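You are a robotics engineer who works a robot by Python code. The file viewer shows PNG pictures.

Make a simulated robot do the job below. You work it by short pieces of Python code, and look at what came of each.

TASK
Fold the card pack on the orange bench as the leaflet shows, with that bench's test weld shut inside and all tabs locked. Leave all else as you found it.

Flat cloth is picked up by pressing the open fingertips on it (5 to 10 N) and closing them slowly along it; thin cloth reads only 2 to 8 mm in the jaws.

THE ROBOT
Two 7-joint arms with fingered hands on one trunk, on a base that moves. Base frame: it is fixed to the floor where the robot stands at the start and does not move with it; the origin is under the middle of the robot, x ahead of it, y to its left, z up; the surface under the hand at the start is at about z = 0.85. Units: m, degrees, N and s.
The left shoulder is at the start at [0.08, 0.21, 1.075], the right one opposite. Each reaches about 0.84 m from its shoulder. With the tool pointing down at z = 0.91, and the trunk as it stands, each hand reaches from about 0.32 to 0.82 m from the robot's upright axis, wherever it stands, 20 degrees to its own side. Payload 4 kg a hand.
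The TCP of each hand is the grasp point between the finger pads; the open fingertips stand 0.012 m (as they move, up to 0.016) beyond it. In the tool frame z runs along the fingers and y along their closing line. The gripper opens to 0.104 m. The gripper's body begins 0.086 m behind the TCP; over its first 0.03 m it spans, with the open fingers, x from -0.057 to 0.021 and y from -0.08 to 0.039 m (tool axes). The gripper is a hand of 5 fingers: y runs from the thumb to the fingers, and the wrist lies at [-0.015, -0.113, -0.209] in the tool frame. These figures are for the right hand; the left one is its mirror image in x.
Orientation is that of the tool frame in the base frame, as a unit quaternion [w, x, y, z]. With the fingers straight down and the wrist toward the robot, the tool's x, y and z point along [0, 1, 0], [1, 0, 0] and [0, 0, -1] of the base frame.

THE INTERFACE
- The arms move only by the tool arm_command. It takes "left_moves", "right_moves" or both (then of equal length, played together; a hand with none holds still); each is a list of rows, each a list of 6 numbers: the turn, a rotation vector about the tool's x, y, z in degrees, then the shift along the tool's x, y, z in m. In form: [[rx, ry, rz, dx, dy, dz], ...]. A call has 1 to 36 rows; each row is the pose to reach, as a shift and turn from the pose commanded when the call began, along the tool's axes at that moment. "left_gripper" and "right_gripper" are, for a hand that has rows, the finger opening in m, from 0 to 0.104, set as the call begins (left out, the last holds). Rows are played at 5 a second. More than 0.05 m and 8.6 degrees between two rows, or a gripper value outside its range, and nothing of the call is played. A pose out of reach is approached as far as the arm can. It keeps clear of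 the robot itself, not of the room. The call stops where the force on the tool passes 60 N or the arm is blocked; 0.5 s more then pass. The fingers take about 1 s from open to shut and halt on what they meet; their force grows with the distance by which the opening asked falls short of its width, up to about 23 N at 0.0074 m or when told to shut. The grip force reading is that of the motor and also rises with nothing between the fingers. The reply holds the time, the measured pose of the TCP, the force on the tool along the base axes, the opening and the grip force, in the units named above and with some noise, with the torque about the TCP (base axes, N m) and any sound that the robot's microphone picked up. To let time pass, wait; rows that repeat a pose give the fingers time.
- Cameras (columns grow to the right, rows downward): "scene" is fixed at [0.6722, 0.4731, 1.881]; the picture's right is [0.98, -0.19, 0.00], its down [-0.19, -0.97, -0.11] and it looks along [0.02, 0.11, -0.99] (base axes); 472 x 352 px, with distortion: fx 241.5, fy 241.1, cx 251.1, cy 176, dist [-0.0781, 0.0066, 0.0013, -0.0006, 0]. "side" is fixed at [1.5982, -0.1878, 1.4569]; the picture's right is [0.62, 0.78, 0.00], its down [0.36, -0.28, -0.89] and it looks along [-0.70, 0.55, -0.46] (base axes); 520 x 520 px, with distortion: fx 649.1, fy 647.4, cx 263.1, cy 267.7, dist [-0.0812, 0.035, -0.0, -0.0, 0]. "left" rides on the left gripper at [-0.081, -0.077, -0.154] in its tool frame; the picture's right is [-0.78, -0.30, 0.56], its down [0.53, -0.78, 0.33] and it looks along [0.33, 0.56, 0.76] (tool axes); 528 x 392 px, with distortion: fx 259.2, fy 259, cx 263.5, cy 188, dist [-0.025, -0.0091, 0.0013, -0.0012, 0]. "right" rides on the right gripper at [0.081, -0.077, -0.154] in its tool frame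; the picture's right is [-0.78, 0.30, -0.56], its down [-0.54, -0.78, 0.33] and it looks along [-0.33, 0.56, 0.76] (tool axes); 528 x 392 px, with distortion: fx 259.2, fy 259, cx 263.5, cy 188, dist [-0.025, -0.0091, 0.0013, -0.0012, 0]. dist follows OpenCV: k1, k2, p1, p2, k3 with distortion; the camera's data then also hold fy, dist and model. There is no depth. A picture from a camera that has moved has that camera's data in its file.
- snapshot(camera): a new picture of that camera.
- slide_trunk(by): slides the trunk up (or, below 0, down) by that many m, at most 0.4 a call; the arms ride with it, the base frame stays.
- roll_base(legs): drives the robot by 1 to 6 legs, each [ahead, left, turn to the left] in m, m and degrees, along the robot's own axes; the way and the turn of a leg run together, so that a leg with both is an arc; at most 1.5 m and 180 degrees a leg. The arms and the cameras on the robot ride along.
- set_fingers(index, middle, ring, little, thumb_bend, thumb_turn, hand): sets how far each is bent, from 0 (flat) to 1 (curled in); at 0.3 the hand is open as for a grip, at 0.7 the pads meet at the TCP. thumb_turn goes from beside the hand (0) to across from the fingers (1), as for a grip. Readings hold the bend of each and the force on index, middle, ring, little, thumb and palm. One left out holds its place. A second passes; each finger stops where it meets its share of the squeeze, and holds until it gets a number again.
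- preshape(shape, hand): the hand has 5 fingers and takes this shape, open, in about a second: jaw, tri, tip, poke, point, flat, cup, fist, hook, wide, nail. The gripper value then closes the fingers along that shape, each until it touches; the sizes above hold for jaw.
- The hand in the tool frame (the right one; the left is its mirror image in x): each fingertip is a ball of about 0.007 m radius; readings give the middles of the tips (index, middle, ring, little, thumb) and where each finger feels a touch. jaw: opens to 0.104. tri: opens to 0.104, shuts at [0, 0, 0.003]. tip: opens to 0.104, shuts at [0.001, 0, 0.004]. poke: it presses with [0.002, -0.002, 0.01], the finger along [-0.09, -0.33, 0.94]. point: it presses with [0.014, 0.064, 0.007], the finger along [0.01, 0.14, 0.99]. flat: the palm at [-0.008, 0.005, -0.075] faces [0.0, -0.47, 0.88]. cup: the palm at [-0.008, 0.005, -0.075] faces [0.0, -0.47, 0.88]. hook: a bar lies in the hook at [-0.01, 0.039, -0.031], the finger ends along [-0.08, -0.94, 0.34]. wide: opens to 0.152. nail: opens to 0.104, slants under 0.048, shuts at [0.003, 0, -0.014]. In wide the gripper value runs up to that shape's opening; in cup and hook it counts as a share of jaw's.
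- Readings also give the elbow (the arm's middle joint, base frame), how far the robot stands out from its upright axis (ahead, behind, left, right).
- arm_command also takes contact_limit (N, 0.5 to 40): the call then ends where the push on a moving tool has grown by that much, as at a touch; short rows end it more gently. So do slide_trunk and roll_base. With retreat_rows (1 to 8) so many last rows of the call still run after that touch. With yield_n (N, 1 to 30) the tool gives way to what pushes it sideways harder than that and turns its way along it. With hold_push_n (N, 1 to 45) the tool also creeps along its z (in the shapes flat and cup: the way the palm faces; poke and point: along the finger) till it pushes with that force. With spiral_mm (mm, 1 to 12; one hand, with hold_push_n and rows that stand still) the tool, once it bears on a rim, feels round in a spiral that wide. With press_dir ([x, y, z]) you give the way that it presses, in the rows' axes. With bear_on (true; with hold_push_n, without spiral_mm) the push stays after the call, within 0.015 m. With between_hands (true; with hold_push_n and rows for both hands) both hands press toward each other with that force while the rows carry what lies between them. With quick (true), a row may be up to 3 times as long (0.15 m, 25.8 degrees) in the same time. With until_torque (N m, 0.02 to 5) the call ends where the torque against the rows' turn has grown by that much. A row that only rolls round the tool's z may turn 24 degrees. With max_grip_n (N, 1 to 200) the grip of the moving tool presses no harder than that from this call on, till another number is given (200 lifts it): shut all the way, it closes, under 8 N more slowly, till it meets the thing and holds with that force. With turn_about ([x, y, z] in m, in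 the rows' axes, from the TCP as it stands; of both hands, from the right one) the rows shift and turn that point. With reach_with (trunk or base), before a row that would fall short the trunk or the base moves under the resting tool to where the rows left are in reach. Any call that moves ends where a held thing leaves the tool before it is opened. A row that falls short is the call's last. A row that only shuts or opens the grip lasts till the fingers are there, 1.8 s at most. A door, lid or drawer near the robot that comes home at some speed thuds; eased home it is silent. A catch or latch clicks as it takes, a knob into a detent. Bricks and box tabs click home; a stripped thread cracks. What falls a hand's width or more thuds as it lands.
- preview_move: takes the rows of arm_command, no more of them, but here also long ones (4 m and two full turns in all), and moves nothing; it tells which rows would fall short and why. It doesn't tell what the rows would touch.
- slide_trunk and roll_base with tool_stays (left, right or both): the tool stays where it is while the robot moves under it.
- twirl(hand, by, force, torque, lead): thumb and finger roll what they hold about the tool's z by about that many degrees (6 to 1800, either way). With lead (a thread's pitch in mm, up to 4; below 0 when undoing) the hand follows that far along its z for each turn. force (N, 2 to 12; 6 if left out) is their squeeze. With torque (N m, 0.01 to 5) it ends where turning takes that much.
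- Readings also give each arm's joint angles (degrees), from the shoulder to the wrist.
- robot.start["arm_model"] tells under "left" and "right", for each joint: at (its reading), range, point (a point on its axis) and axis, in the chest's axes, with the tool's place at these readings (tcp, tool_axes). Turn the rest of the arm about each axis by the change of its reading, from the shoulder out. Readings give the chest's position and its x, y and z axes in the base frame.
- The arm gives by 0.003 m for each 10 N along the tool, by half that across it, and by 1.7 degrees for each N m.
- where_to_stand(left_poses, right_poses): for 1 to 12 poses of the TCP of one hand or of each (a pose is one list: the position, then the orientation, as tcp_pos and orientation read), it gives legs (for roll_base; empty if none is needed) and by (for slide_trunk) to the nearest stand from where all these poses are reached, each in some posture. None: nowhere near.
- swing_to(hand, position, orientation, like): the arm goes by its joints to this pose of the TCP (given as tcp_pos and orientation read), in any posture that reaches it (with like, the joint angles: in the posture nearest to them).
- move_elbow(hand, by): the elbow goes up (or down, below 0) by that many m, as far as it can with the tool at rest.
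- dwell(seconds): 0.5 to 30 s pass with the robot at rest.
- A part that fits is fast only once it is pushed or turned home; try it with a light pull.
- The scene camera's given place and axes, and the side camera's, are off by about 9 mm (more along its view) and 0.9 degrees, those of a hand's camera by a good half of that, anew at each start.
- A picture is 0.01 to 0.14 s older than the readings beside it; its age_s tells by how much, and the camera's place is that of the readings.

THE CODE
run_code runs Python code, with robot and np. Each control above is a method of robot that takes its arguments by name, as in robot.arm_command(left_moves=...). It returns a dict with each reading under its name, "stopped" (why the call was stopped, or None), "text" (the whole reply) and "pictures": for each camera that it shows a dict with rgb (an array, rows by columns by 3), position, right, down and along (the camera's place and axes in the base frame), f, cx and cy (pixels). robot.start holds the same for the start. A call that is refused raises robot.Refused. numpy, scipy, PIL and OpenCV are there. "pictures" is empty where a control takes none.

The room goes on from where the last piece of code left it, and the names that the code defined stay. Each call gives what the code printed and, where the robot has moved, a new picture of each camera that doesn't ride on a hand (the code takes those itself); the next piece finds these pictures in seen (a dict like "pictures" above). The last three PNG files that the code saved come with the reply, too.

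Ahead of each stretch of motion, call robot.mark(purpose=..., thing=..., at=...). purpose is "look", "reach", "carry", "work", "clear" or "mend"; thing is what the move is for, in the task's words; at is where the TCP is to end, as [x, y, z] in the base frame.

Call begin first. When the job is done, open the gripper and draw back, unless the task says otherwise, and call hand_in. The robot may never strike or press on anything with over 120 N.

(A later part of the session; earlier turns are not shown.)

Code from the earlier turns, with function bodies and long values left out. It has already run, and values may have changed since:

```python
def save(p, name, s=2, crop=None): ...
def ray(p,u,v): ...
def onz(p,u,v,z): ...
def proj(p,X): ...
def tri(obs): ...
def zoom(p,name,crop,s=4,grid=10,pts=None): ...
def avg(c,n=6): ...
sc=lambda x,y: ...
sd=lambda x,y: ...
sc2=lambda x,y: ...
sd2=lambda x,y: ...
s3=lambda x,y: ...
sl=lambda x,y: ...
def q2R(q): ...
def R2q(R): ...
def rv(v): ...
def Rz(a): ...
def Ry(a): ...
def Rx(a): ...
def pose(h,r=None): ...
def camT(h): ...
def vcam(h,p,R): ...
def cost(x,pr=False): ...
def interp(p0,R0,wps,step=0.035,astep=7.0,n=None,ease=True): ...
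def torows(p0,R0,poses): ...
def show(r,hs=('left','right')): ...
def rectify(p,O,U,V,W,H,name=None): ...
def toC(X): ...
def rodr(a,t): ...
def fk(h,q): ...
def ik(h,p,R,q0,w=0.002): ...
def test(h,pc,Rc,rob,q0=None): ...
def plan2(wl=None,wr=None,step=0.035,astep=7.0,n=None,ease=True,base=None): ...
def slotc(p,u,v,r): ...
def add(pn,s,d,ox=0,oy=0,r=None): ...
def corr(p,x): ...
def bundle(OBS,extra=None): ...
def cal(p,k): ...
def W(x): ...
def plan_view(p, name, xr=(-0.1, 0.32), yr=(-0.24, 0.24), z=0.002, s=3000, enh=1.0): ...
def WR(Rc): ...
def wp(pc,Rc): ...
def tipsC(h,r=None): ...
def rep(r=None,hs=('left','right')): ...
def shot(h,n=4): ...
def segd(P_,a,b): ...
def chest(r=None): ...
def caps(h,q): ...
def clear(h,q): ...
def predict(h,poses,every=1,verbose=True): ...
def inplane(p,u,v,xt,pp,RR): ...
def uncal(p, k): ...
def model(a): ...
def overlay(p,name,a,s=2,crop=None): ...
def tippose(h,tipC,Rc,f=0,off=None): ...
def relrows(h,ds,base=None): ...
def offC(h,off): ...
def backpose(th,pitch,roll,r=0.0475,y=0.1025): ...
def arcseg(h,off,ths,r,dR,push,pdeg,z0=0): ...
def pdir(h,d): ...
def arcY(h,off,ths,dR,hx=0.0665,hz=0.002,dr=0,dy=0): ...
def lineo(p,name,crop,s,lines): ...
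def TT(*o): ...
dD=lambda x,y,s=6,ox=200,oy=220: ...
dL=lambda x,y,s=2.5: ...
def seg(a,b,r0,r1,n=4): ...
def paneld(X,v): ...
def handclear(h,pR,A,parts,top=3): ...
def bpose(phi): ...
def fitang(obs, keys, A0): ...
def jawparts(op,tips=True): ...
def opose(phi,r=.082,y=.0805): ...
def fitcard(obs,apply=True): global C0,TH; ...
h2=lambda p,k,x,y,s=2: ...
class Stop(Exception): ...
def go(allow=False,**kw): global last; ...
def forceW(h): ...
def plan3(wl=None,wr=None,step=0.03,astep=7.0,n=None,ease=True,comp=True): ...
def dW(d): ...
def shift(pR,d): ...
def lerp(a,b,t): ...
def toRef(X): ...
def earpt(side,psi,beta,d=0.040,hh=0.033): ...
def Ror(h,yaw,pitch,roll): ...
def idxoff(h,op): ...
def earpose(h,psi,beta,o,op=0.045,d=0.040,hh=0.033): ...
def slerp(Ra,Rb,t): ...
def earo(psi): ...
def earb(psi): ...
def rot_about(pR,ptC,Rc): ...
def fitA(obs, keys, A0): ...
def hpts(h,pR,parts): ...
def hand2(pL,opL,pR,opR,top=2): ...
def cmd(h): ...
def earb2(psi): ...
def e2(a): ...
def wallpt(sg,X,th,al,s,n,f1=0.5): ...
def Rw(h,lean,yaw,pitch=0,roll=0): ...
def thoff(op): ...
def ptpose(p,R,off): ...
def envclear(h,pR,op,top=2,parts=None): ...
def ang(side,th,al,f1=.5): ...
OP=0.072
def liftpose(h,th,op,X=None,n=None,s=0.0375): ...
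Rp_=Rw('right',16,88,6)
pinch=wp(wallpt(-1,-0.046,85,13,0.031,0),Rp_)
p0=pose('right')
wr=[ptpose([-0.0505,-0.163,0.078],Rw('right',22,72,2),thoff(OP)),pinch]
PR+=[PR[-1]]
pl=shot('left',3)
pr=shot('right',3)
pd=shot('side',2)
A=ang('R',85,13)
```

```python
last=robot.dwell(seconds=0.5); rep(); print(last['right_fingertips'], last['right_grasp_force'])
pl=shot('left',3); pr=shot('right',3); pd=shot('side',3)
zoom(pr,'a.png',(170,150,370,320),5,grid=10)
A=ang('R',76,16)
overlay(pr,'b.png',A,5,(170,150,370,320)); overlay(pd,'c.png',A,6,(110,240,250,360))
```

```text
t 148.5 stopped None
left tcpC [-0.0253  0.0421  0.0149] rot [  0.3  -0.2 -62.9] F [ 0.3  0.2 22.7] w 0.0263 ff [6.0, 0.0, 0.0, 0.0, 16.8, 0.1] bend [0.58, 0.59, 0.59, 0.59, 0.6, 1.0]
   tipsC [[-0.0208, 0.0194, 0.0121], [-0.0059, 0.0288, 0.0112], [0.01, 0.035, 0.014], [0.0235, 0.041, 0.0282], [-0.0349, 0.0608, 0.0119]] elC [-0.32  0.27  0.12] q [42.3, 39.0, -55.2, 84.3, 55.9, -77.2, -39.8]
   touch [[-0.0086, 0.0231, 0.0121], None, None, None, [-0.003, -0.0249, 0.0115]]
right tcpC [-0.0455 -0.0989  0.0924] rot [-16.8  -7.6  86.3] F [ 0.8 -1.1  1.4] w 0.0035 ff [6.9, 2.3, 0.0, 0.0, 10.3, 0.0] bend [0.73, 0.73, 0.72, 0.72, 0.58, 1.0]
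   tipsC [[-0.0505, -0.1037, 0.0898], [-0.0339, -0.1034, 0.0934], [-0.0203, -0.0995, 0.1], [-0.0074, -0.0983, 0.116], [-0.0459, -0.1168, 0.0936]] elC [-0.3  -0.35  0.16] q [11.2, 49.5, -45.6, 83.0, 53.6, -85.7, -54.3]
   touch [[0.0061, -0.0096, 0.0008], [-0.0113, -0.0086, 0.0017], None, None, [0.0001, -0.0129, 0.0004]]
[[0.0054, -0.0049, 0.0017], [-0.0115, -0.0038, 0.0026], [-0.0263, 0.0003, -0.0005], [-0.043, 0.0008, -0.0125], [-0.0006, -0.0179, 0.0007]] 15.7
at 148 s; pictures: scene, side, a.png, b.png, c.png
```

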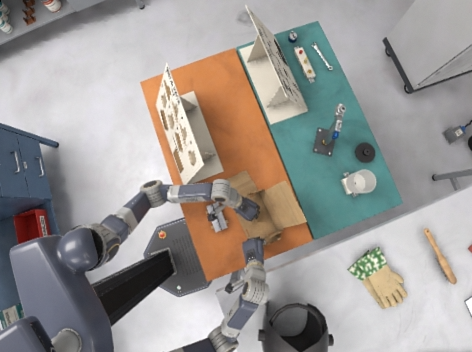

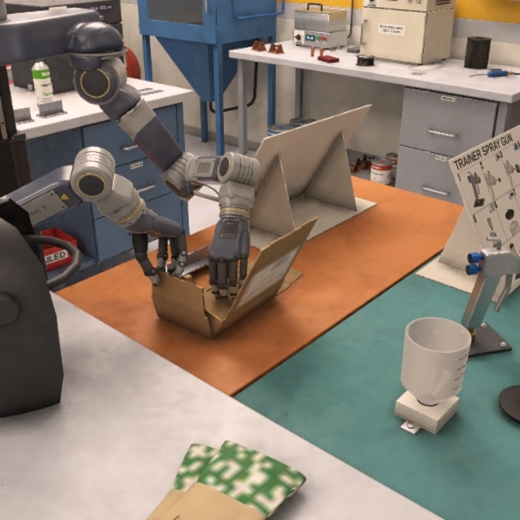

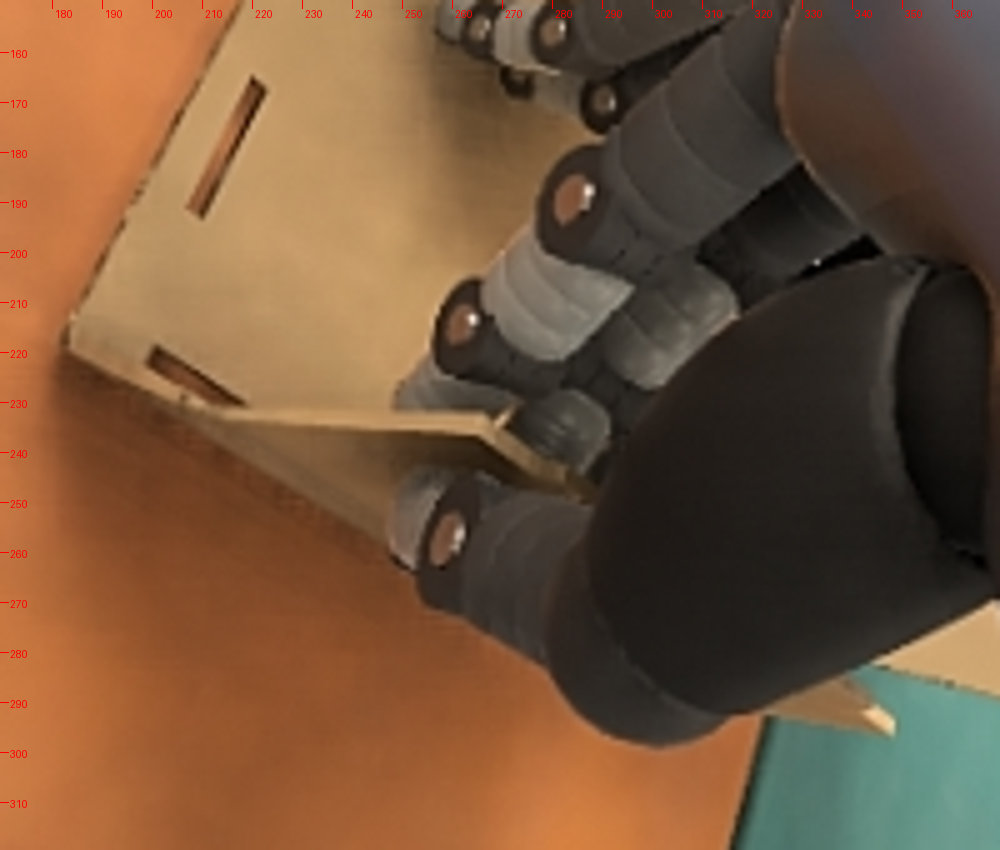

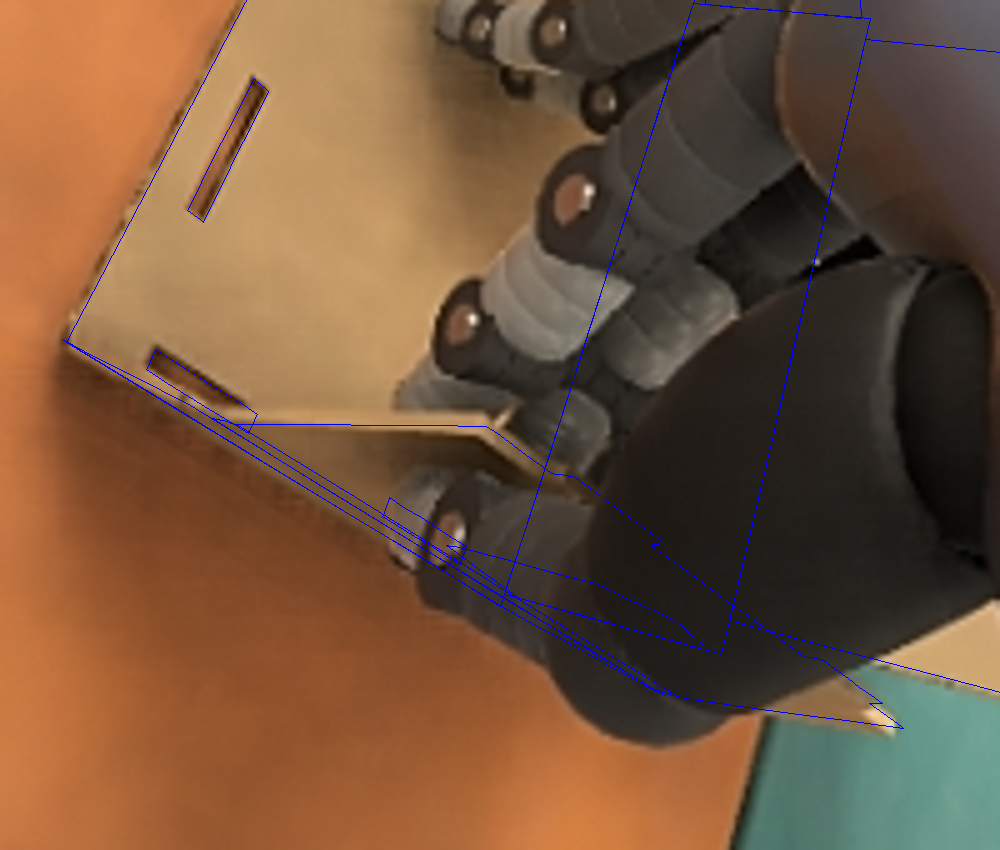

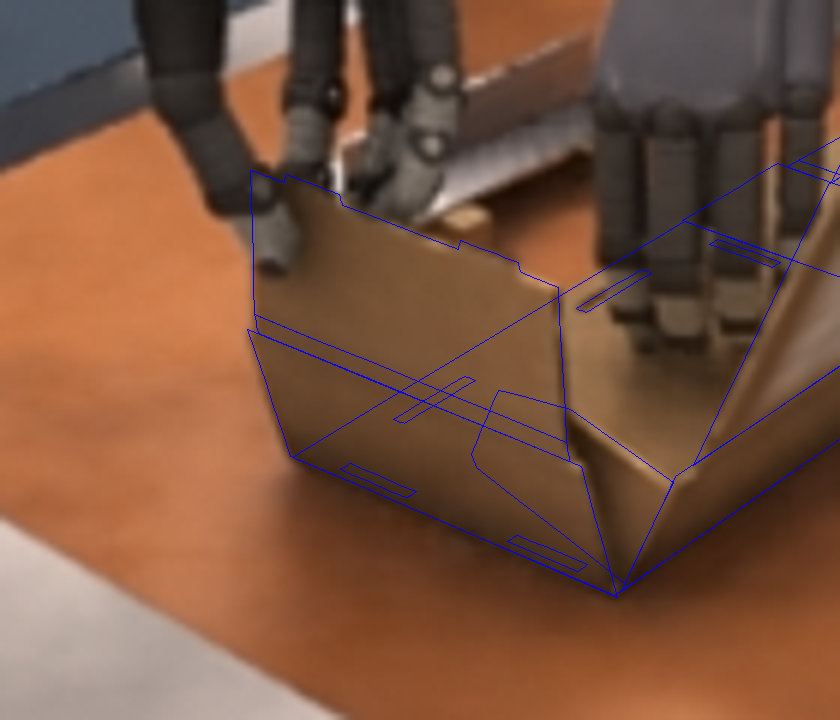

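```python
PO=np.array([0,-0.0112,0.001])
p0=pose('right'); pp=toC(p0[0]+p0[1]@PO); print(pp, wallpt(-1,pp[0],76,17,0.033,0))
def foldpose(h,X,th,al,pitch,s=0.0325,lean=16,yaw=88):
    return ptpose(wallpt(-1 if h=='right' else 1,X,th,al,s,0),Rw(h,lean,yaw,pitch),PO)
path=[(81,18,8),(85,22,12),(85,29,16),(82,37,20),(77,47,23),(70,58,26),(62,69,28),(54,80,30),(47,89,31),(47,89,31)]
PR=[foldpose('right',pp[0],*a) for a in path]
for a,q in zip(path,PR): print(a,np.round(toC(q[0]),3),hand2(pose('left'),.028,q,0,1))
_=predict('right',PR,4)
```

```text
[-0.0459 -0.1101  0.0925] [-0.0459 -0.11    0.0933]
(81, 18, 8) [-0.045 -0.09   0.093] [(0.051, 'palm', 'mid_up')]
(85, 22, 12) [-0.045 -0.081  0.092] [(0.04, 'palm', 'mid_up')]
(85, 29, 16) [-0.045 -0.077  0.089] [(0.033, 'palm', 'mid_up')]
(82, 37, 20) [-0.045 -0.078  0.087] [(0.029, 'idx_up', 'ring_up')]
(77, 47, 23) [-0.045 -0.08   0.084] [(0.028, 'idx_up', 'ring_up')]
(70, 58, 26) [-0.044 -0.085  0.081] [(0.029, 'idx_up', 'ring_up')]
(62, 69, 28) [-0.044 -0.091  0.076] [(0.03, 'palm', 'ring_up')]
(54, 80, 30) [-0.044 -0.096  0.071] [(0.03, 'palm', 'ring_up')]
(47, 89, 31) [-0.044 -0.101  0.065] [(0.031, 'palm', 'ring_up')]
(47, 89, 31) [-0.044 -0.101  0.065] [(0.031, 'palm', 'ring_up')]
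3 [-0.045 -0.078  0.087] err 0.000 0.0 [  2.  56. -51.  78.  44. -90. -43.] [(np.float64(0.067), 'fore', 'helmet'), (np.float64(0.075), 'elbow', 'helmet')]
7 [-0.044 -0.096  0.071] err 0.000 0.0 [  0.  58. -55.  74.  39. -93. -41.] [(np.float64(0.071), 'elbow', 'helmet'), (np.float64(0.072), 'fore', 'helmet')]
9 [-0.044 -0.101  0.065] err 0.000 0.0 [  0.  57. -56.  74.  39. -93. -41.] [(np.float64(0.072), 'elbow', 'helmet'), (np.float64(0.072), 'fore', 'helmet')]
at 148 s; pictures: none, as the robot has not moved
```

```python
robot.mark(purpose='work',thing='card pack: crease the right inner wall over',at=[round(float(v),3) for v in PR[-1][0]])
go(right_moves=torows(*p0,PR)); rep(); print(last['right_fingertips'], last['right_grasp_force'],last['right_torque'])
pl=shot('left',3); pr=shot('right',3); pd=shot('side',3)
A=ang('R',47,89)
overlay(pl,'a.png',A,2)
overlay(pr,'b.png',A,5,(170,150,370,320)); overlay(pd,'c.png',A,6,(110,240,250,360))
```

```text
t 151.0 stopped None
left tcpC [-0.0255  0.0419  0.0146] rot [  0.3  -0.6 -63.1] F [ 1.3 -1.3 22.6] w 0.0272 ff [6.1, 0.1, 0.0, 0.0, 16.2, 0.1] bend [0.59, 0.6, 0.59, 0.59, 0.59, 1.0]
   tipsC [[-0.0222, 0.0206, 0.0099], [-0.0061, 0.0285, 0.011], [0.0098, 0.0347, 0.0139], [0.0233, 0.0407, 0.0281], [-0.0354, 0.0614, 0.0115]] elC [-0.32  0.27  0.12] q [42.3, 39.0, -55.1, 84.3, 56.1, -77.2, -40.0]
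   touch [[-0.0101, 0.0219, 0.0118], None, None, None, [-0.003, -0.0255, 0.0117]]
right tcpC [-0.0446 -0.0996  0.065 ] rot [-35.5  11.7  81.3] F [-1.7 -2.7  4.2] w 0.001 ff [4.3, 3.1, 2.1, 1.2, 14.8, 0.0] bend [0.73, 0.73, 0.71, 0.72, 0.59, 1.0]
   tipsC [[-0.0501, -0.105, 0.0657], [-0.0352, -0.1037, 0.068], [-0.0173, -0.0996, 0.0723], [-0.006, -0.0936, 0.087], [-0.0478, -0.1175, 0.0732]] elC [-0.27 -0.31  0.19] q [1.0, 57.3, -56.4, 75.0, 39.1, -92.8, -40.5]
   touch [[0.0043, -0.0101, -0.0006], [-0.0109, -0.0078, 0.0027], [-0.0293, -0.0043, 0.0003], [-0.0464, 0.0006, -0.0062], [0.0009, -0.0141, 0.0029]]
[[0.005, -0.0059, 0.001], [-0.01, -0.0034, 0.0018], [-0.0282, 0.0009, 0.0002], [-0.043, 0.0008, -0.0125], [0.0003, -0.0199, 0.0017]] 15.7 [-0.14, 0.0, 0.08]
at 151 s; pictures: scene, side, a.png, b.png, c.png
```

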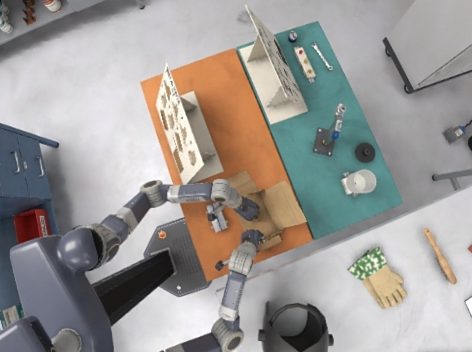

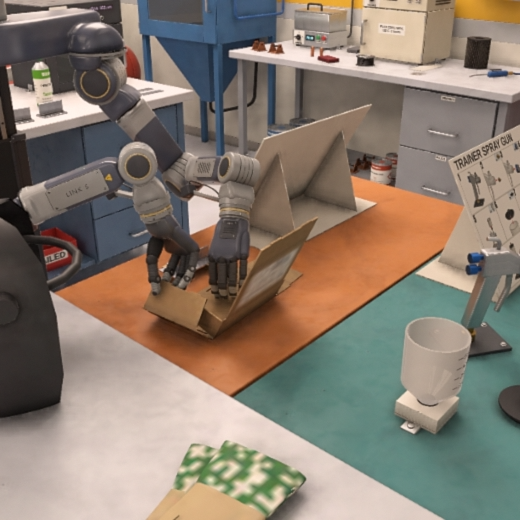

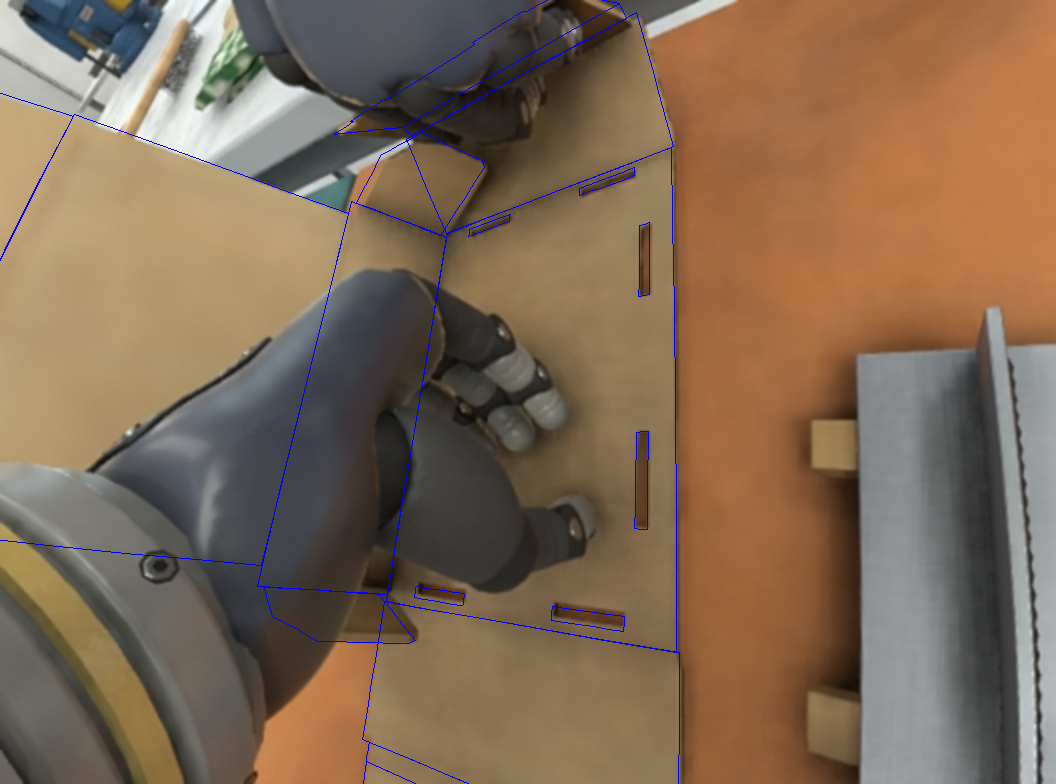

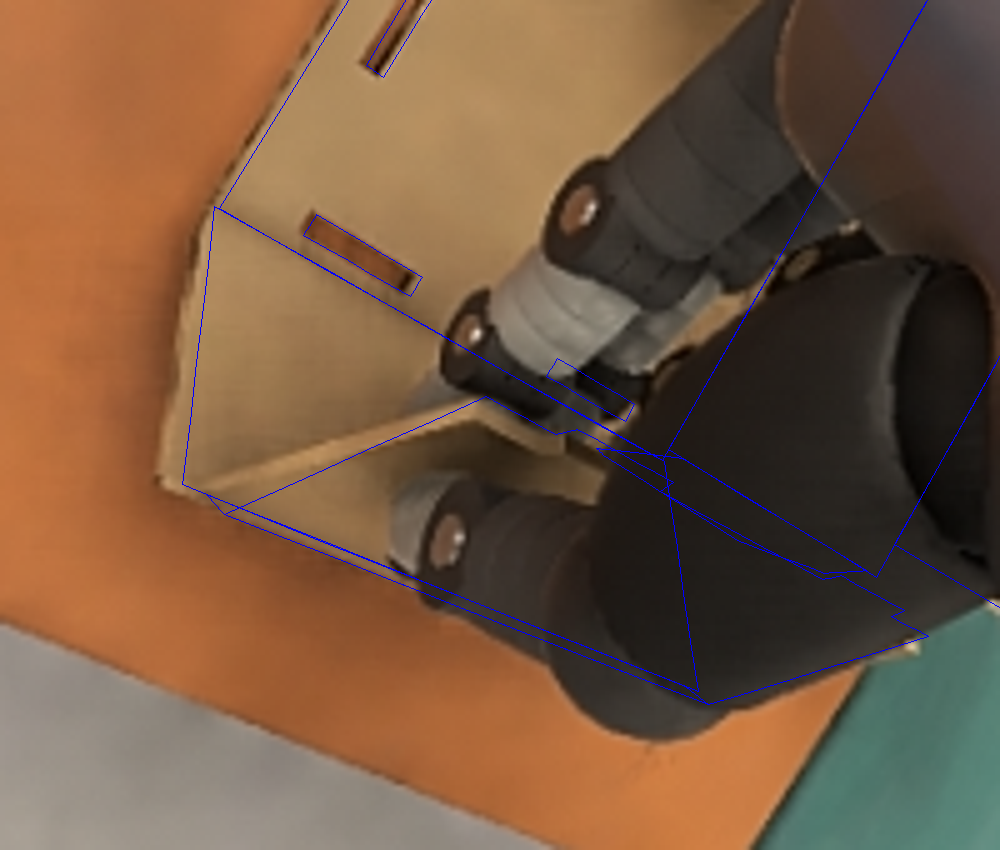

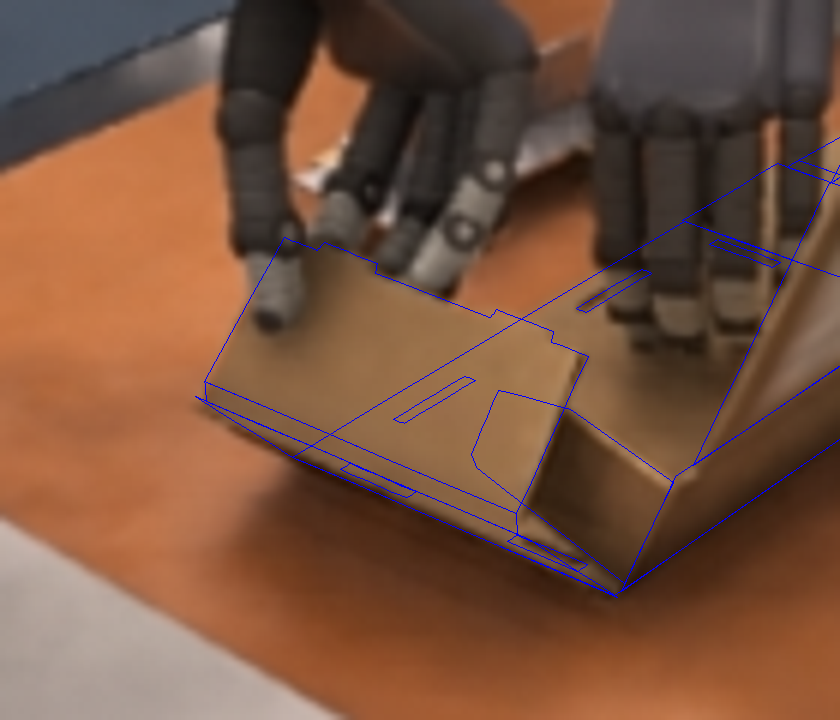

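```python
OP=0.045
pc=cmd('right')
wr=[wp([-0.044,-0.112,0.070],Rw('right',16,88,30)),wp([-0.043,-0.140,0.080],Rw('right',15,82,25)),wp([-0.044,-0.162,0.104],Rw('right',12,64,16)),wp([-0.05,-0.19,0.112],Rw('right',6,30,4))]
PR=[pc]+interp(*pc,wr,0.014,7,None)
for q in PR[1::2]: print(np.round(toC(q[0]),3),handclear('right',q,ang('R',35,25,.9),jawparts(OP),top=2),envclear('right',q,OP,1))
_=predict('right',PR,4)
```

```text
[-0.044 -0.106  0.067] [(0.023, 'th', 'iR'), (0.034, 'little_tip', 'earR')] [(0.04, 'idx_tip', 'bench')]
[-0.043 -0.132  0.077] [(0.004, 'th', 'iR'), (0.029, 'little_tip', 'earR')] [(0.052, 'idx_tip', 'bench')]
[-0.043 -0.151  0.092] [(0.008, 'th', 'iR'), (0.029, 'mid_tip', 'iR')] [(0.058, 'th', 'white')]
[-0.045 -0.165  0.105] [(0.021, 'ring_tip', 'iR'), (0.022, 'mid_tip', 'iR')] [(np.float64(0.034), 'wrist', 'helmet')]
[-0.047 -0.176  0.108] [(0.014, 'mid_tip', 'iR'), (0.019, 'idx_tip', 'iR')] [(np.float64(0.026), 'wrist', 'helmet')]
[-0.049 -0.187  0.111] [(0.015, 'idx_tip', 'iR'), (0.018, 'mid_tip', 'iR')] [(np.float64(0.028), 'wrist', 'helmet')]
3 [-0.043 -0.132  0.077] err 0.000 0.0 [  7.  56. -53.  78.  42. -93. -42.] [(np.float64(0.053), 'fore', 'helmet'), (np.float64(0.075), 'elbow', 'helmet')]
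7 [-0.045 -0.165  0.105] err 0.000 0.0 [ 15.  50. -44.  87.  43. -92. -29.] [(np.float64(0.025), 'fore', 'helmet'), (np.float64(0.051), 'wrist', 'helmet')]
11 [-0.049 -0.187  0.111] err 0.000 0.0 [ 20.  41. -40.  97.  33. -89.  -8.] [(np.float64(0.018), 'wrist', 'helmet'), (np.float64(0.028), 'hand', 'helmet')]
12 [-0.05  -0.19   0.112] err 0.000 0.0 [ 20.  40. -40.  98.  31. -89.  -5.] [(np.float64(0.015), 'wrist', 'helmet'), (np.float64(0.024), 'hand', 'helmet')]
at 151 s; pictures: none, as the robot has not moved
```

```python
wr=[wp([-0.044,-0.112,0.070],Rw('right',16,88,30)),wp([-0.043,-0.140,0.080],Rw('right',16,80,28)),wp([-0.046,-0.160,0.106],Rw('right',16,55,22)),wp([-0.055,-0.182,0.112],Rw('right',12,20,8))]
PR=[pc]+interp(*pc,wr,0.014,7,None)
print([envclear('right',q,OP,1)[0][0] for q in PR])
_=predict('right',PR,4)
robot.mark(purpose='reach',thing='card pack: outside of the right inner wall',at=[round(float(v),3) for v in PR[-1][0]])
go(right_moves=torows(*pc,PR),right_gripper=OP); rep()
pl=shot('left',3); pr=shot('right',3); pd=shot('side',3)
A=ang('R',32,30,.95)
overlay(pl,'a.png',A,2)
overlay(pr,'b.png',A,2); overlay(pd,'c.png',A,6,(90,240,250,360))
```

```text
[0.037, 0.04, 0.046, 0.051, 0.056, 0.061, 0.062, 0.063, 0.064, np.float64(0.059), np.float64(0.057), np.float64(0.057), np.float64(0.056), np.float64(0.055), np.float64(0.054)]
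3 [-0.043 -0.129  0.076] err 0.000 0.0 [  6.  56. -54.  78.  40. -93. -40.] [(np.float64(0.058), 'fore', 'helmet'), (np.float64(0.073), 'elbow', 'helmet')]
7 [-0.045 -0.156  0.1  ] err 0.000 0.0 [ 12.  52. -48.  86.  37. -94. -24.] [(np.float64(0.045), 'fore', 'helmet'), (np.float64(0.064), 'elbow', 'white')]
11 [-0.051 -0.172  0.109] err 0.000 0.0 [ 16.  43. -44.  96.  28. -91.  -5.] [(np.float64(0.041), 'elbow', 'white'), (np.float64(0.05), 'wrist', 'helmet')]
14 [-0.055 -0.182  0.112] err 0.000 0.0 [ 18.  37. -42. 103.  20. -89.   7.] [(np.float64(0.04), 'elbow', 'white'), (np.float64(0.04), 'wrist', 'helmet')]
t 159.8 stopped None
left tcpC [-0.0254  0.0419  0.0145] rot [  0.2  -0.3 -63.2] F [ 0.5  0.2 22.7] w 0.0288 ff [9.2, 0.0, 0.0, 0.0, 12.7, 0.0] bend [0.59, 0.59, 0.59, 0.59, 0.59, 1.0]
   tipsC [[-0.0222, 0.0205, 0.0097], [-0.006, 0.0285, 0.0108], [0.0099, 0.0346, 0.0136], [0.0234, 0.0406, 0.0278], [-0.0353, 0.0614, 0.0115]] elC [-0.32  0.27  0.12] q [42.3, 39.0, -55.2, 84.2, 56.1, -77.2, -40.1]
   touch [[-0.0099, 0.0212, 0.0125], None, None, None, [-0.0031, -0.0245, 0.0125]]
right tcpC [-0.0543 -0.1839  0.1126] rot [-3.1 -3.8 19.5] F [-0.9 -0.   0.7] w 0.0449 ff [0.0, 0.0, 0.1, 0.1, 0.0, 0.0] bend [0.53, 0.52, 0.53, 0.53, 0.52, 1.0]
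   tipsC [[-0.0284, -0.1687, 0.1095], [-0.0231, -0.1846, 0.1111], [-0.0168, -0.1998, 0.1144], [-0.0112, -0.213, 0.1288], [-0.084, -0.1943, 0.1084]] elC [-0.36 -0.35  0.11] q [18.6, 37.1, -42.0, 103.3, 20.7, -89.0, 6.9]
at 160 s; pictures: scene, side, a.png, b.png, c.png
```

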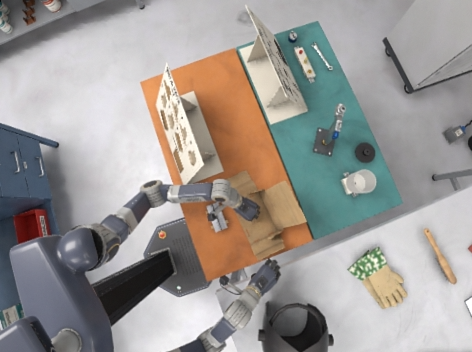

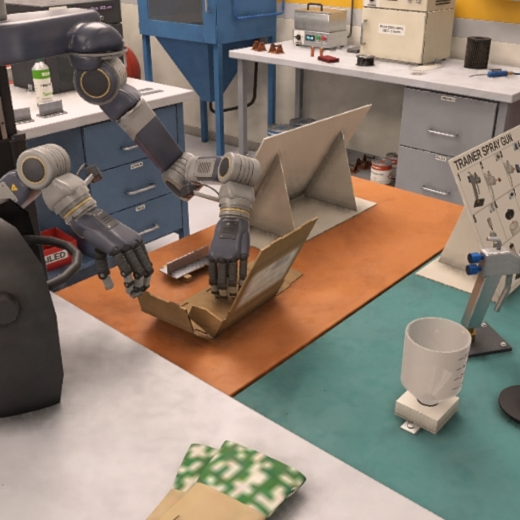

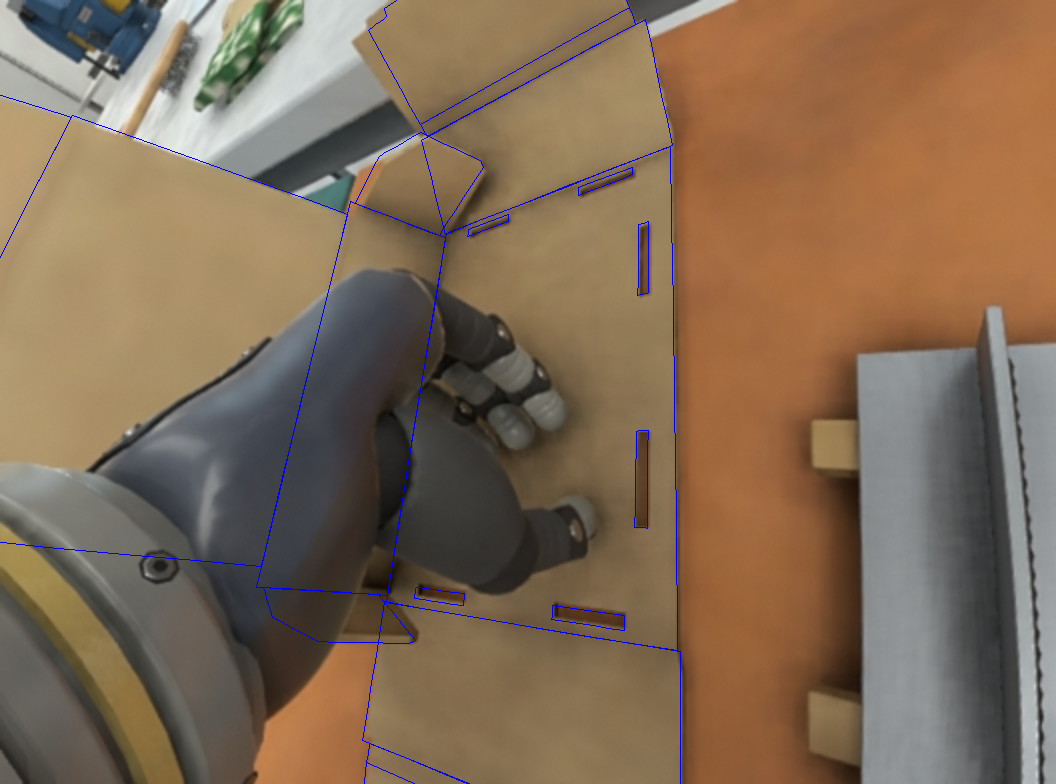

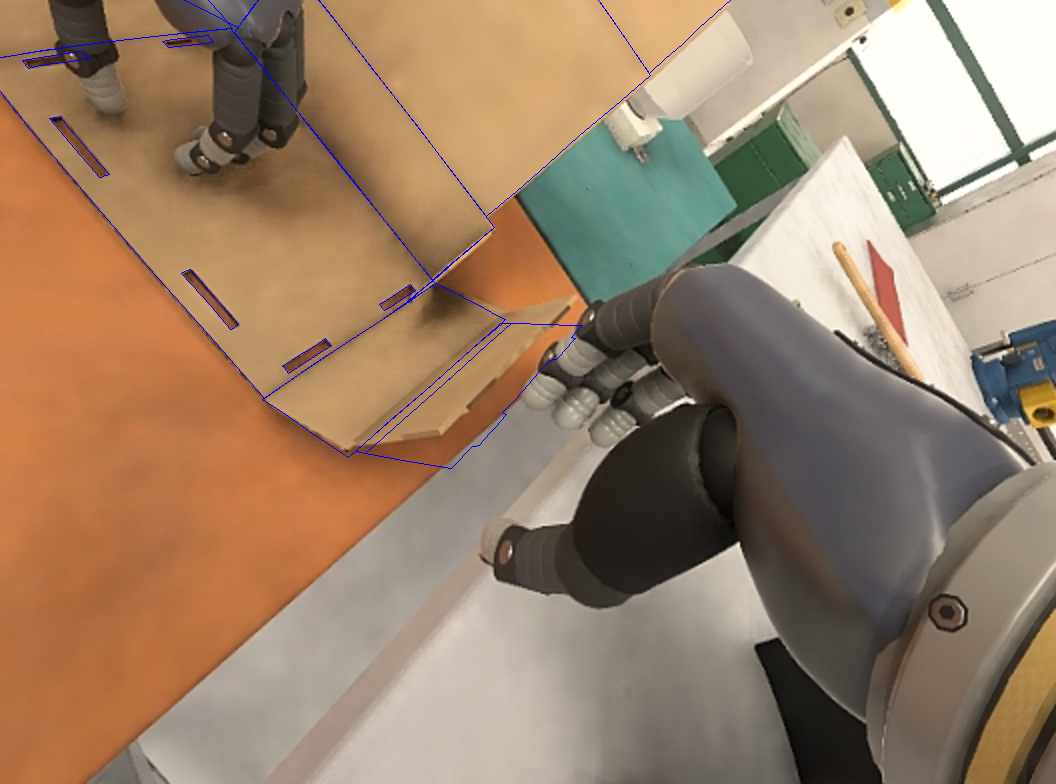

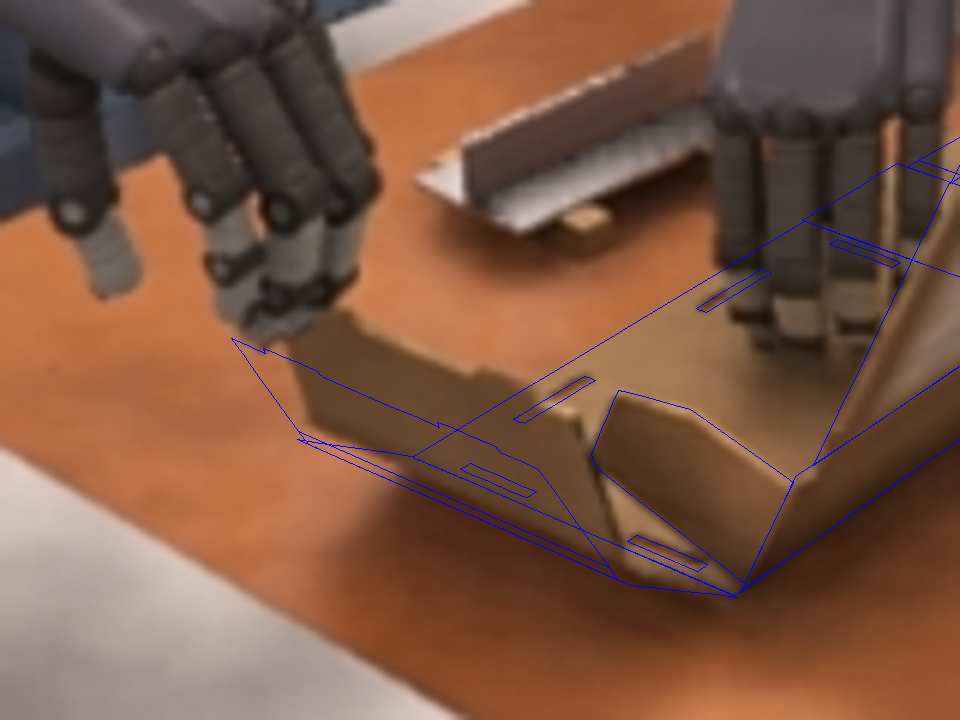

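```python
M=model(ang('R',36,42,.95)); print([np.round(v,3).tolist() for v in M['iR'][[0,1,2,11]]])
A=fitA([(pr,'wR',3,349/2-.5,447/2-.5),(pr,'iR',11,440/2-.5,432/2-.5),(pr,'iR',2,575/2-.5,296/2-.5),(pl,'iR',2,353/2-.5,42/2-.5)],['wR','sR'],ang('R',36,42,.95))
overlay(pr,'a.png',A,6,(120,130,310,260))
def rollpose(h,th,al,yaw,pitch,lean,op=0.045,X=-0.028,s=0.041,n=0.0088,f1=None,roll=0):
    sg=-1 if h=='right' else 1
    f1=min(0.95,92/max(al,1)) if f1 is None else f1
    return ptpose(wallpt(sg,X,th,al,s,n,f1),Rw(h,lean,yaw,pitch,roll),idxoff(h,op))
RO=[(34,40,15,5,10),(48,44,15,3,10),(62,48,18,0,10),(75,52,25,-3,10),(85,58,35,-5,10),(89,68,48,-6,10),(90,80,62,-7,10),(90,92,75,-8,10),(90,104,84,-8,10),(90,118,88,-8,10),(90,132,90,-6,10)]
jq={k:v for k,v in jawparts(OP).items() if k!='idx_tip'}
P=[]
for a in RO:
    q=rollpose('right',*a); P.append(q); f1=min(.95,92/a[1])
    A=ang('R',a[0],a[1],f1); A['back']=80
    print(a,np.round(toC(q[0]+q[1]@idxoff('right',OP))[1:],3),np.round(toC(q[0]+q[1]@thoff(OP)),3),handclear('right',q,A,jq,top=2),envclear('right',q,OP,1),hand2(pose('left'),.028,q,OP,1))
_=predict('right',P,2)
```

```text
[[-0.063, -0.143, 0.041], [0.063, -0.143, 0.041], [0.061, -0.154, 0.089], [-0.061, -0.154, 0.089]]
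{'back': 64.8, 'earL': 80, 'earR': 84, 'wR': 36.3, 'sR': 38.0, 'iR': 2.100000000000002} [-0.6  2.4 -1.4  0.6  0.4  0.3 -2.3 -1.8]
(34, 40, 15, 5, 10) [-0.165  0.075] [-0.084 -0.186  0.071] [(-0.002, 'idx_up', 'iR'), (0.013, 'mid_up', 'iR')] [(0.035, 'th', 'white')] [(0.151, 'idx_up', 'idx_up')]
(48, 44, 15, 3, 10) [-0.142  0.089] [-0.084 -0.163  0.084] [(0.002, 'idx_up', 'iR'), (0.017, 'mid_up', 'iR')] [(0.061, 'th', 'white')] [(0.131, 'idx_up', 'idx_up')]
(62, 48, 18, 0, 10) [-0.115  0.097] [-0.083 -0.14   0.088] [(0.006, 'idx_up', 'iR'), (0.016, 'mid_tip', 'iR')] [(0.08, 'th', 'bench')] [(0.106, 'idx_up', 'idx_up')]
(75, 52, 25, -3, 10) [-0.09   0.097] [-0.079 -0.121  0.086] [(0.01, 'idx_up', 'iR'), (0.014, 'mid_tip', 'iR')] [(0.078, 'th', 'bench')] [(0.081, 'idx_up', 'idx_up')]
(85, 58, 35, -5, 10) [-0.07   0.091] [-0.072 -0.109  0.079] [(0.01, 'mid_tip', 'iR'), (0.013, 'idx_up', 'iR')] [(0.071, 'th', 'bench')] [(0.059, 'idx_up', 'idx_up')]
(89, 68, 48, -6, 10) [-0.058  0.082] [-0.062 -0.107  0.071] [(0.007, 'mid_tip', 'iR'), (0.009, 'th', 'wR')] [(0.063, 'th', 'bench')] [(0.045, 'idx_up', 'idx_up')]
(90, 80, 62, -7, 10) [-0.052  0.072] [-0.049 -0.108  0.062] [(0.004, 'mid_tip', 'iR'), (0.004, 'th', 'sR')] [(np.float64(0.048), 'wrist', 'helmet')] [(0.037, 'idx_up', 'idx_up')]
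(90, 92, 75, -8, 10) [-0.05   0.063] [-0.036 -0.109  0.054] [(0.003, 'mid_tip', 'iR'), (0.003, 'th', 'wR')] [(np.float64(0.03), 'wrist', 'helmet')] [(0.033, 'idx_up', 'idx_up')]
(90, 104, 84, -8, 10) [-0.049  0.053] [-0.027 -0.109  0.046] [(0.003, 'mid_tip', 'iR'), (0.003, 'th', 'wR')] [(np.float64(0.03), 'wrist', 'helmet')] [(0.03, 'idx_up', 'mid_up')]
(90, 118, 88, -8, 10) [-0.051  0.043] [-0.023 -0.11   0.037] [(0.003, 'mid_tip', 'iR'), (0.004, 'th', 'wR')] [(0.029, 'th', 'bench')] [(0.028, 'idx_up', 'mid_up')]
(90, 132, 90, -6, 10) [-0.055  0.034] [-0.021 -0.114  0.03 ] [(0.003, 'mid_tip', 'iR'), (0.007, 'ring_tip', 'iR')] [(0.022, 'th', 'bench')] [(0.029, 'idx_up', 'mid_up')]
1 [-0.056 -0.155  0.09 ] err 0.000 0.0 [ 15.  31. -45. 104.  11. -83.  14.] [(np.float64(0.044), 'elbow', 'white'), (np.float64(0.061), 'fore', 'white')]
3 [-0.053 -0.109  0.095] err 0.000 0.0 [ 14.  31. -48. 103.  13. -75.   9.] [(np.float64(0.044), 'elbow', 'white'), (np.float64(0.061), 'fore', 'white')]
5 [-0.044 -0.085  0.08 ] err 0.000 0.0 [ 17.  35. -49.  95.  35. -67. -17.] [(np.float64(0.039), 'elbow', 'white'), (np.float64(0.056), 'fore', 'white')]
7 [-0.03  -0.081  0.062] err 0.000 0.0 [ 15.  43. -47.  78.  62. -70. -53.] [(np.float64(0.016), 'fore', 'helmet'), (np.float64(0.029), 'wrist', 'helmet')]
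9 [-0.023 -0.081  0.044] err 0.000 0.0 [ 12.  48. -46.  66.  71. -75. -69.] [(np.float64(0.002), 'fore', 'helmet'), (np.float64(0.022), 'wrist', 'helmet')]
10 [-0.022 -0.085  0.036] err 0.000 0.0 [ 11.  49. -47.  64.  70. -75. -71.] [(np.float64(0.002), 'fore', 'helmet'), (np.float64(0.027), 'wrist', 'helmet')]
at 160 s; pictures: a.png
```

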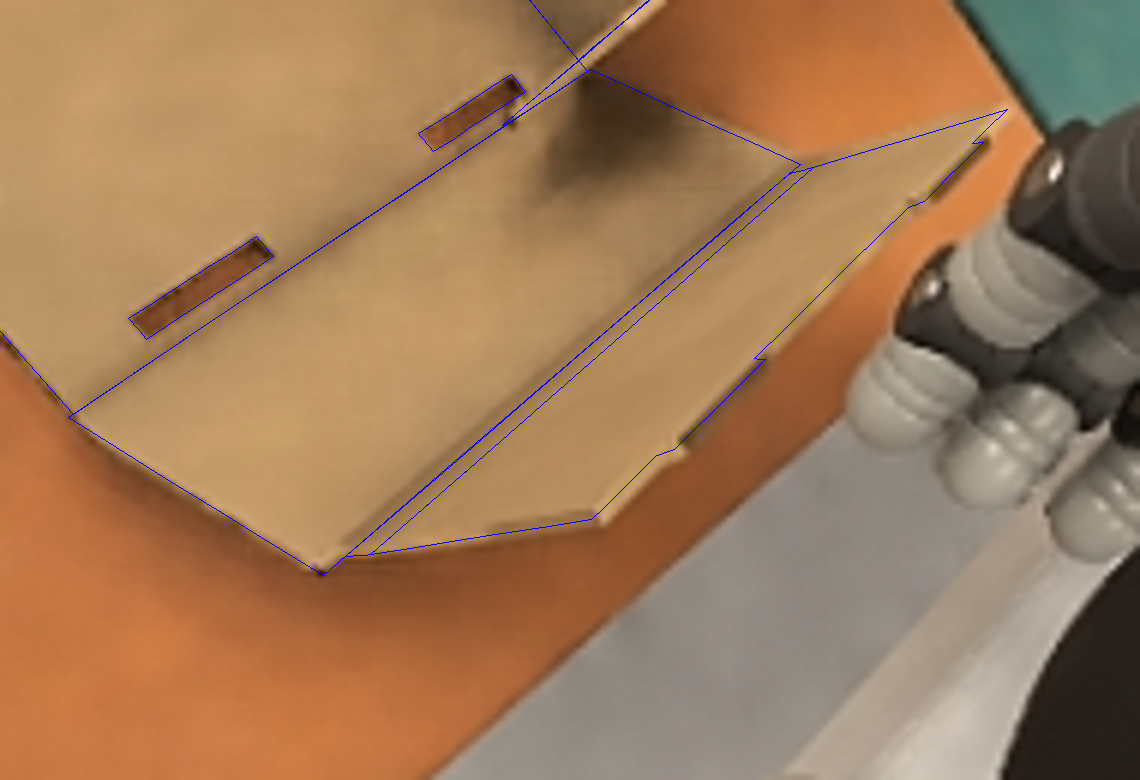

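```python
AS=dict(back=64.8,earL=80,earR=84)
# th, al, yaw, pitch, lean, s, n
RO=[(35,40,16,5,12,.040,.0125),(42,41,16,4,13,.041,.011),(50,45,18,3,14,.0415,.0095),(58,48,23,2,15,.041,.009),(66,53,30,0,17,.040,.0088),(73,58,37,-1,19,.039,.0088),(78,63,44,-2,20,.0385,.0088),(82,68,51,-3,21,.038,.0088),(85,73,58,-3,22,.0375,.0088),(87,79,65,-3,22,.037,.0088),(89,85,71,-3,22,.0365,.0088),(90,92,76,-3,22,.036,.0088),(90,99,79,-3,22,.036,.0088)]
P=[]
for th,al,yw,pt,ln,s_,n_ in RO:
    q=rollpose('right',th,al,yw,pt,ln,X=-0.022,s=s_,n=n_); P.append(q); f1=min(.95,92/al)
    A=ang('R',th,al,f1); A['back']=80
    print((th,al),np.round(toC(q[0]+q[1]@idxoff('right',OP))[1:],3),np.round(toC(q[0]+q[1]@thoff(OP)),3),handclear('right',q,A,jq,top=2),envclear('right',q,OP,1)[0][0],hand2(pose('left'),.028,q,OP,1)[0][0])
fin=ptpose([-0.022,-0.056,0.024],Rw('right',20,80,-1),idxoff('right',0.036))
_=predict('right',P+[fin],2)
```

```text
(35, 40) [-0.167  0.074] [-0.078 -0.189  0.069] [(0.001, 'idx_up', 'iR'), (0.016, 'mid_up', 'iR')] 0.031 0.153
(42, 41) [-0.155  0.083] [-0.078 -0.177  0.076] [(0.003, 'idx_up', 'iR'), (0.017, 'mid_up', 'iR')] 0.045 0.143
(50, 45) [-0.138  0.092] [-0.076 -0.162  0.082] [(0.005, 'idx_up', 'iR'), (0.018, 'mid_tip', 'iR')] 0.061 0.128
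(58, 48) [-0.122  0.095] [-0.074 -0.151  0.085] [(0.006, 'idx_up', 'iR'), (0.017, 'mid_tip', 'iR')] 0.072 0.112
(66, 53) [-0.105  0.096] [-0.069 -0.14   0.082] [(0.008, 'idx_up', 'iR'), (0.015, 'mid_tip', 'iR')] 0.074 0.094
(73, 58) [-0.091  0.093] [-0.064 -0.131  0.079] [(0.01, 'idx_up', 'iR'), (0.013, 'mid_tip', 'iR')] 0.071 0.079
(78, 63) [-0.08  0.09] [-0.058 -0.126  0.075] [(0.011, 'mid_tip', 'iR'), (0.012, 'idx_up', 'iR')] 0.067 0.067
(82, 68) [-0.071  0.085] [-0.052 -0.122  0.071] [(0.01, 'mid_tip', 'iR'), (0.013, 'idx_up', 'iR')] 0.063 0.057
(85, 73) [-0.065  0.08 ] [-0.046 -0.119  0.068] [(0.009, 'mid_tip', 'iR'), (0.012, 'th', 'sR')] 0.06 0.049
(87, 79) [-0.06   0.075] [-0.04  -0.117  0.065] [(0.008, 'mid_tip', 'iR'), (0.011, 'th', 'wR')] 0.057 0.043
(89, 85) [-0.057  0.069] [-0.034 -0.115  0.062] [(0.007, 'mid_tip', 'iR'), (0.009, 'th', 'sR')] 0.051 0.037
(90, 92) [-0.055  0.063] [-0.029 -0.114  0.058] [(0.006, 'mid_tip', 'iR'), (0.008, 'th', 'sR')] 0.046 0.034
(90, 99) [-0.054  0.058] [-0.026 -0.114  0.054] [(0.006, 'mid_tip', 'iR'), (0.008, 'th', 'wR')] 0.044 0.033
1 [-0.05  -0.169  0.083] err 0.000 0.0 [ 18.  29. -45. 104.  11. -79.  10.] [(np.float64(0.053), 'elbow', 'white'), (np.float64(0.055), 'wrist', 'helmet')]
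3 [-0.048 -0.14   0.094] err 0.000 0.0 [ 17.  30. -47. 104.  13. -76.   7.] [(np.float64(0.05), 'elbow', 'white'), (np.float64(0.064), 'fore', 'white')]
5 [-0.042 -0.113  0.09 ] err 0.000 0.0 [ 20.  28. -50. 103.  19. -66.  -8.] [(np.float64(0.056), 'elbow', 'white'), (np.float64(0.064), 'fore', 'white')]
7 [-0.036 -0.098  0.082] err 0.000 0.0 [ 22.  31. -53.  98.  32. -61. -25.] [(np.float64(0.051), 'elbow', 'white'), (np.float64(0.06), 'fore', 'white')]
9 [-0.03  -0.09   0.074] err 0.000 0.0 [ 22.  37. -54.  92.  45. -61. -40.] [(np.float64(0.041), 'elbow', 'white'), (np.float64(0.047), 'wrist', 'helmet')]
11 [-0.024 -0.085  0.065] err 0.000 0.0 [ 20.  42. -55.  85.  54. -63. -53.] [(np.float64(0.035), 'fore', 'helmet'), (np.float64(0.04), 'elbow', 'white')]
13 [-0.022 -0.082  0.028] err 0.000 0.0 [ 17.  43. -56.  78.  56. -63. -57.] [(np.float64(0.034), 'fore', 'helmet'), (np.float64(0.04), 'elbow', 'white')]
at 160 s; pictures: none, as the robot has not moved
```

```python
app=[ptpose([-0.024,-0.172,0.097],Rw('right',12,18,7),idxoff('right',OP)),ptpose([-0.022,-0.171,0.082],Rw('right',12,16,5),idxoff('right',OP))]
robot.mark(purpose='work',thing='card pack: raise the right wall and roll its inner wall over',at=[round(float(v),3) for v in fin[0]])
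go(right_moves=torows(*pose('right'),app+P[:10]+[P[9]])); rep()
pl=shot('left',3); pr=shot('right',3); pd=shot('side',3)
A=ang('R',87,79,.95); A['back']=75; A['earR']=100
overlay(pl,'a.png',A,2)
overlay(pr,'b.png',A,2); overlay(pd,'c.png',A,6,(110,230,270,360))
```

```text
t 162.9 stopped None
left tcpC [-0.0251  0.0424  0.0145] rot [  0.3  -0.6 -62.9] F [ 1.5  0.7 22.7] w 0.0288 ff [9.1, 0.0, 0.1, 0.0, 13.3, 0.0] bend [0.59, 0.59, 0.59, 0.59, 0.59, 1.0]
   tipsC [[-0.0218, 0.021, 0.0098], [-0.0057, 0.029, 0.0109], [0.0102, 0.0352, 0.0138], [0.0236, 0.0413, 0.028], [-0.0352, 0.0618, 0.0114]] elC [-0.32  0.27  0.12] q [42.3, 39.1, -55.1, 84.2, 56.1, -77.2, -40.0]
   touch [[-0.01, 0.0222, 0.012], None, None, None, [-0.004, -0.0249, 0.0122]]
right tcpC [-0.0295 -0.0876  0.075 ] rot [-10.8 -22.6  64.6] F [-0.8 -0.2  2.1] w 0.0456 ff [2.5, 0.0, 0.1, 0.1, 0.0, 0.0] bend [0.52, 0.52, 0.53, 0.53, 0.53, 1.0]
   tipsC [[-0.0216, -0.0568, 0.076], [-0.008, -0.0658, 0.0814], [0.0054, -0.072, 0.0893], [0.0134, -0.0777, 0.1071], [-0.0389, -0.1145, 0.0657]] elC [-0.37 -0.37  0.12] q [22.5, 37.2, -55.0, 92.7, 45.0, -61.2, -40.2]
   touch [[0.0091, 0.0313, 0.0119], None, None, None, None]
at 163 s; pictures: scene, side, a.png, b.png, c.png
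```

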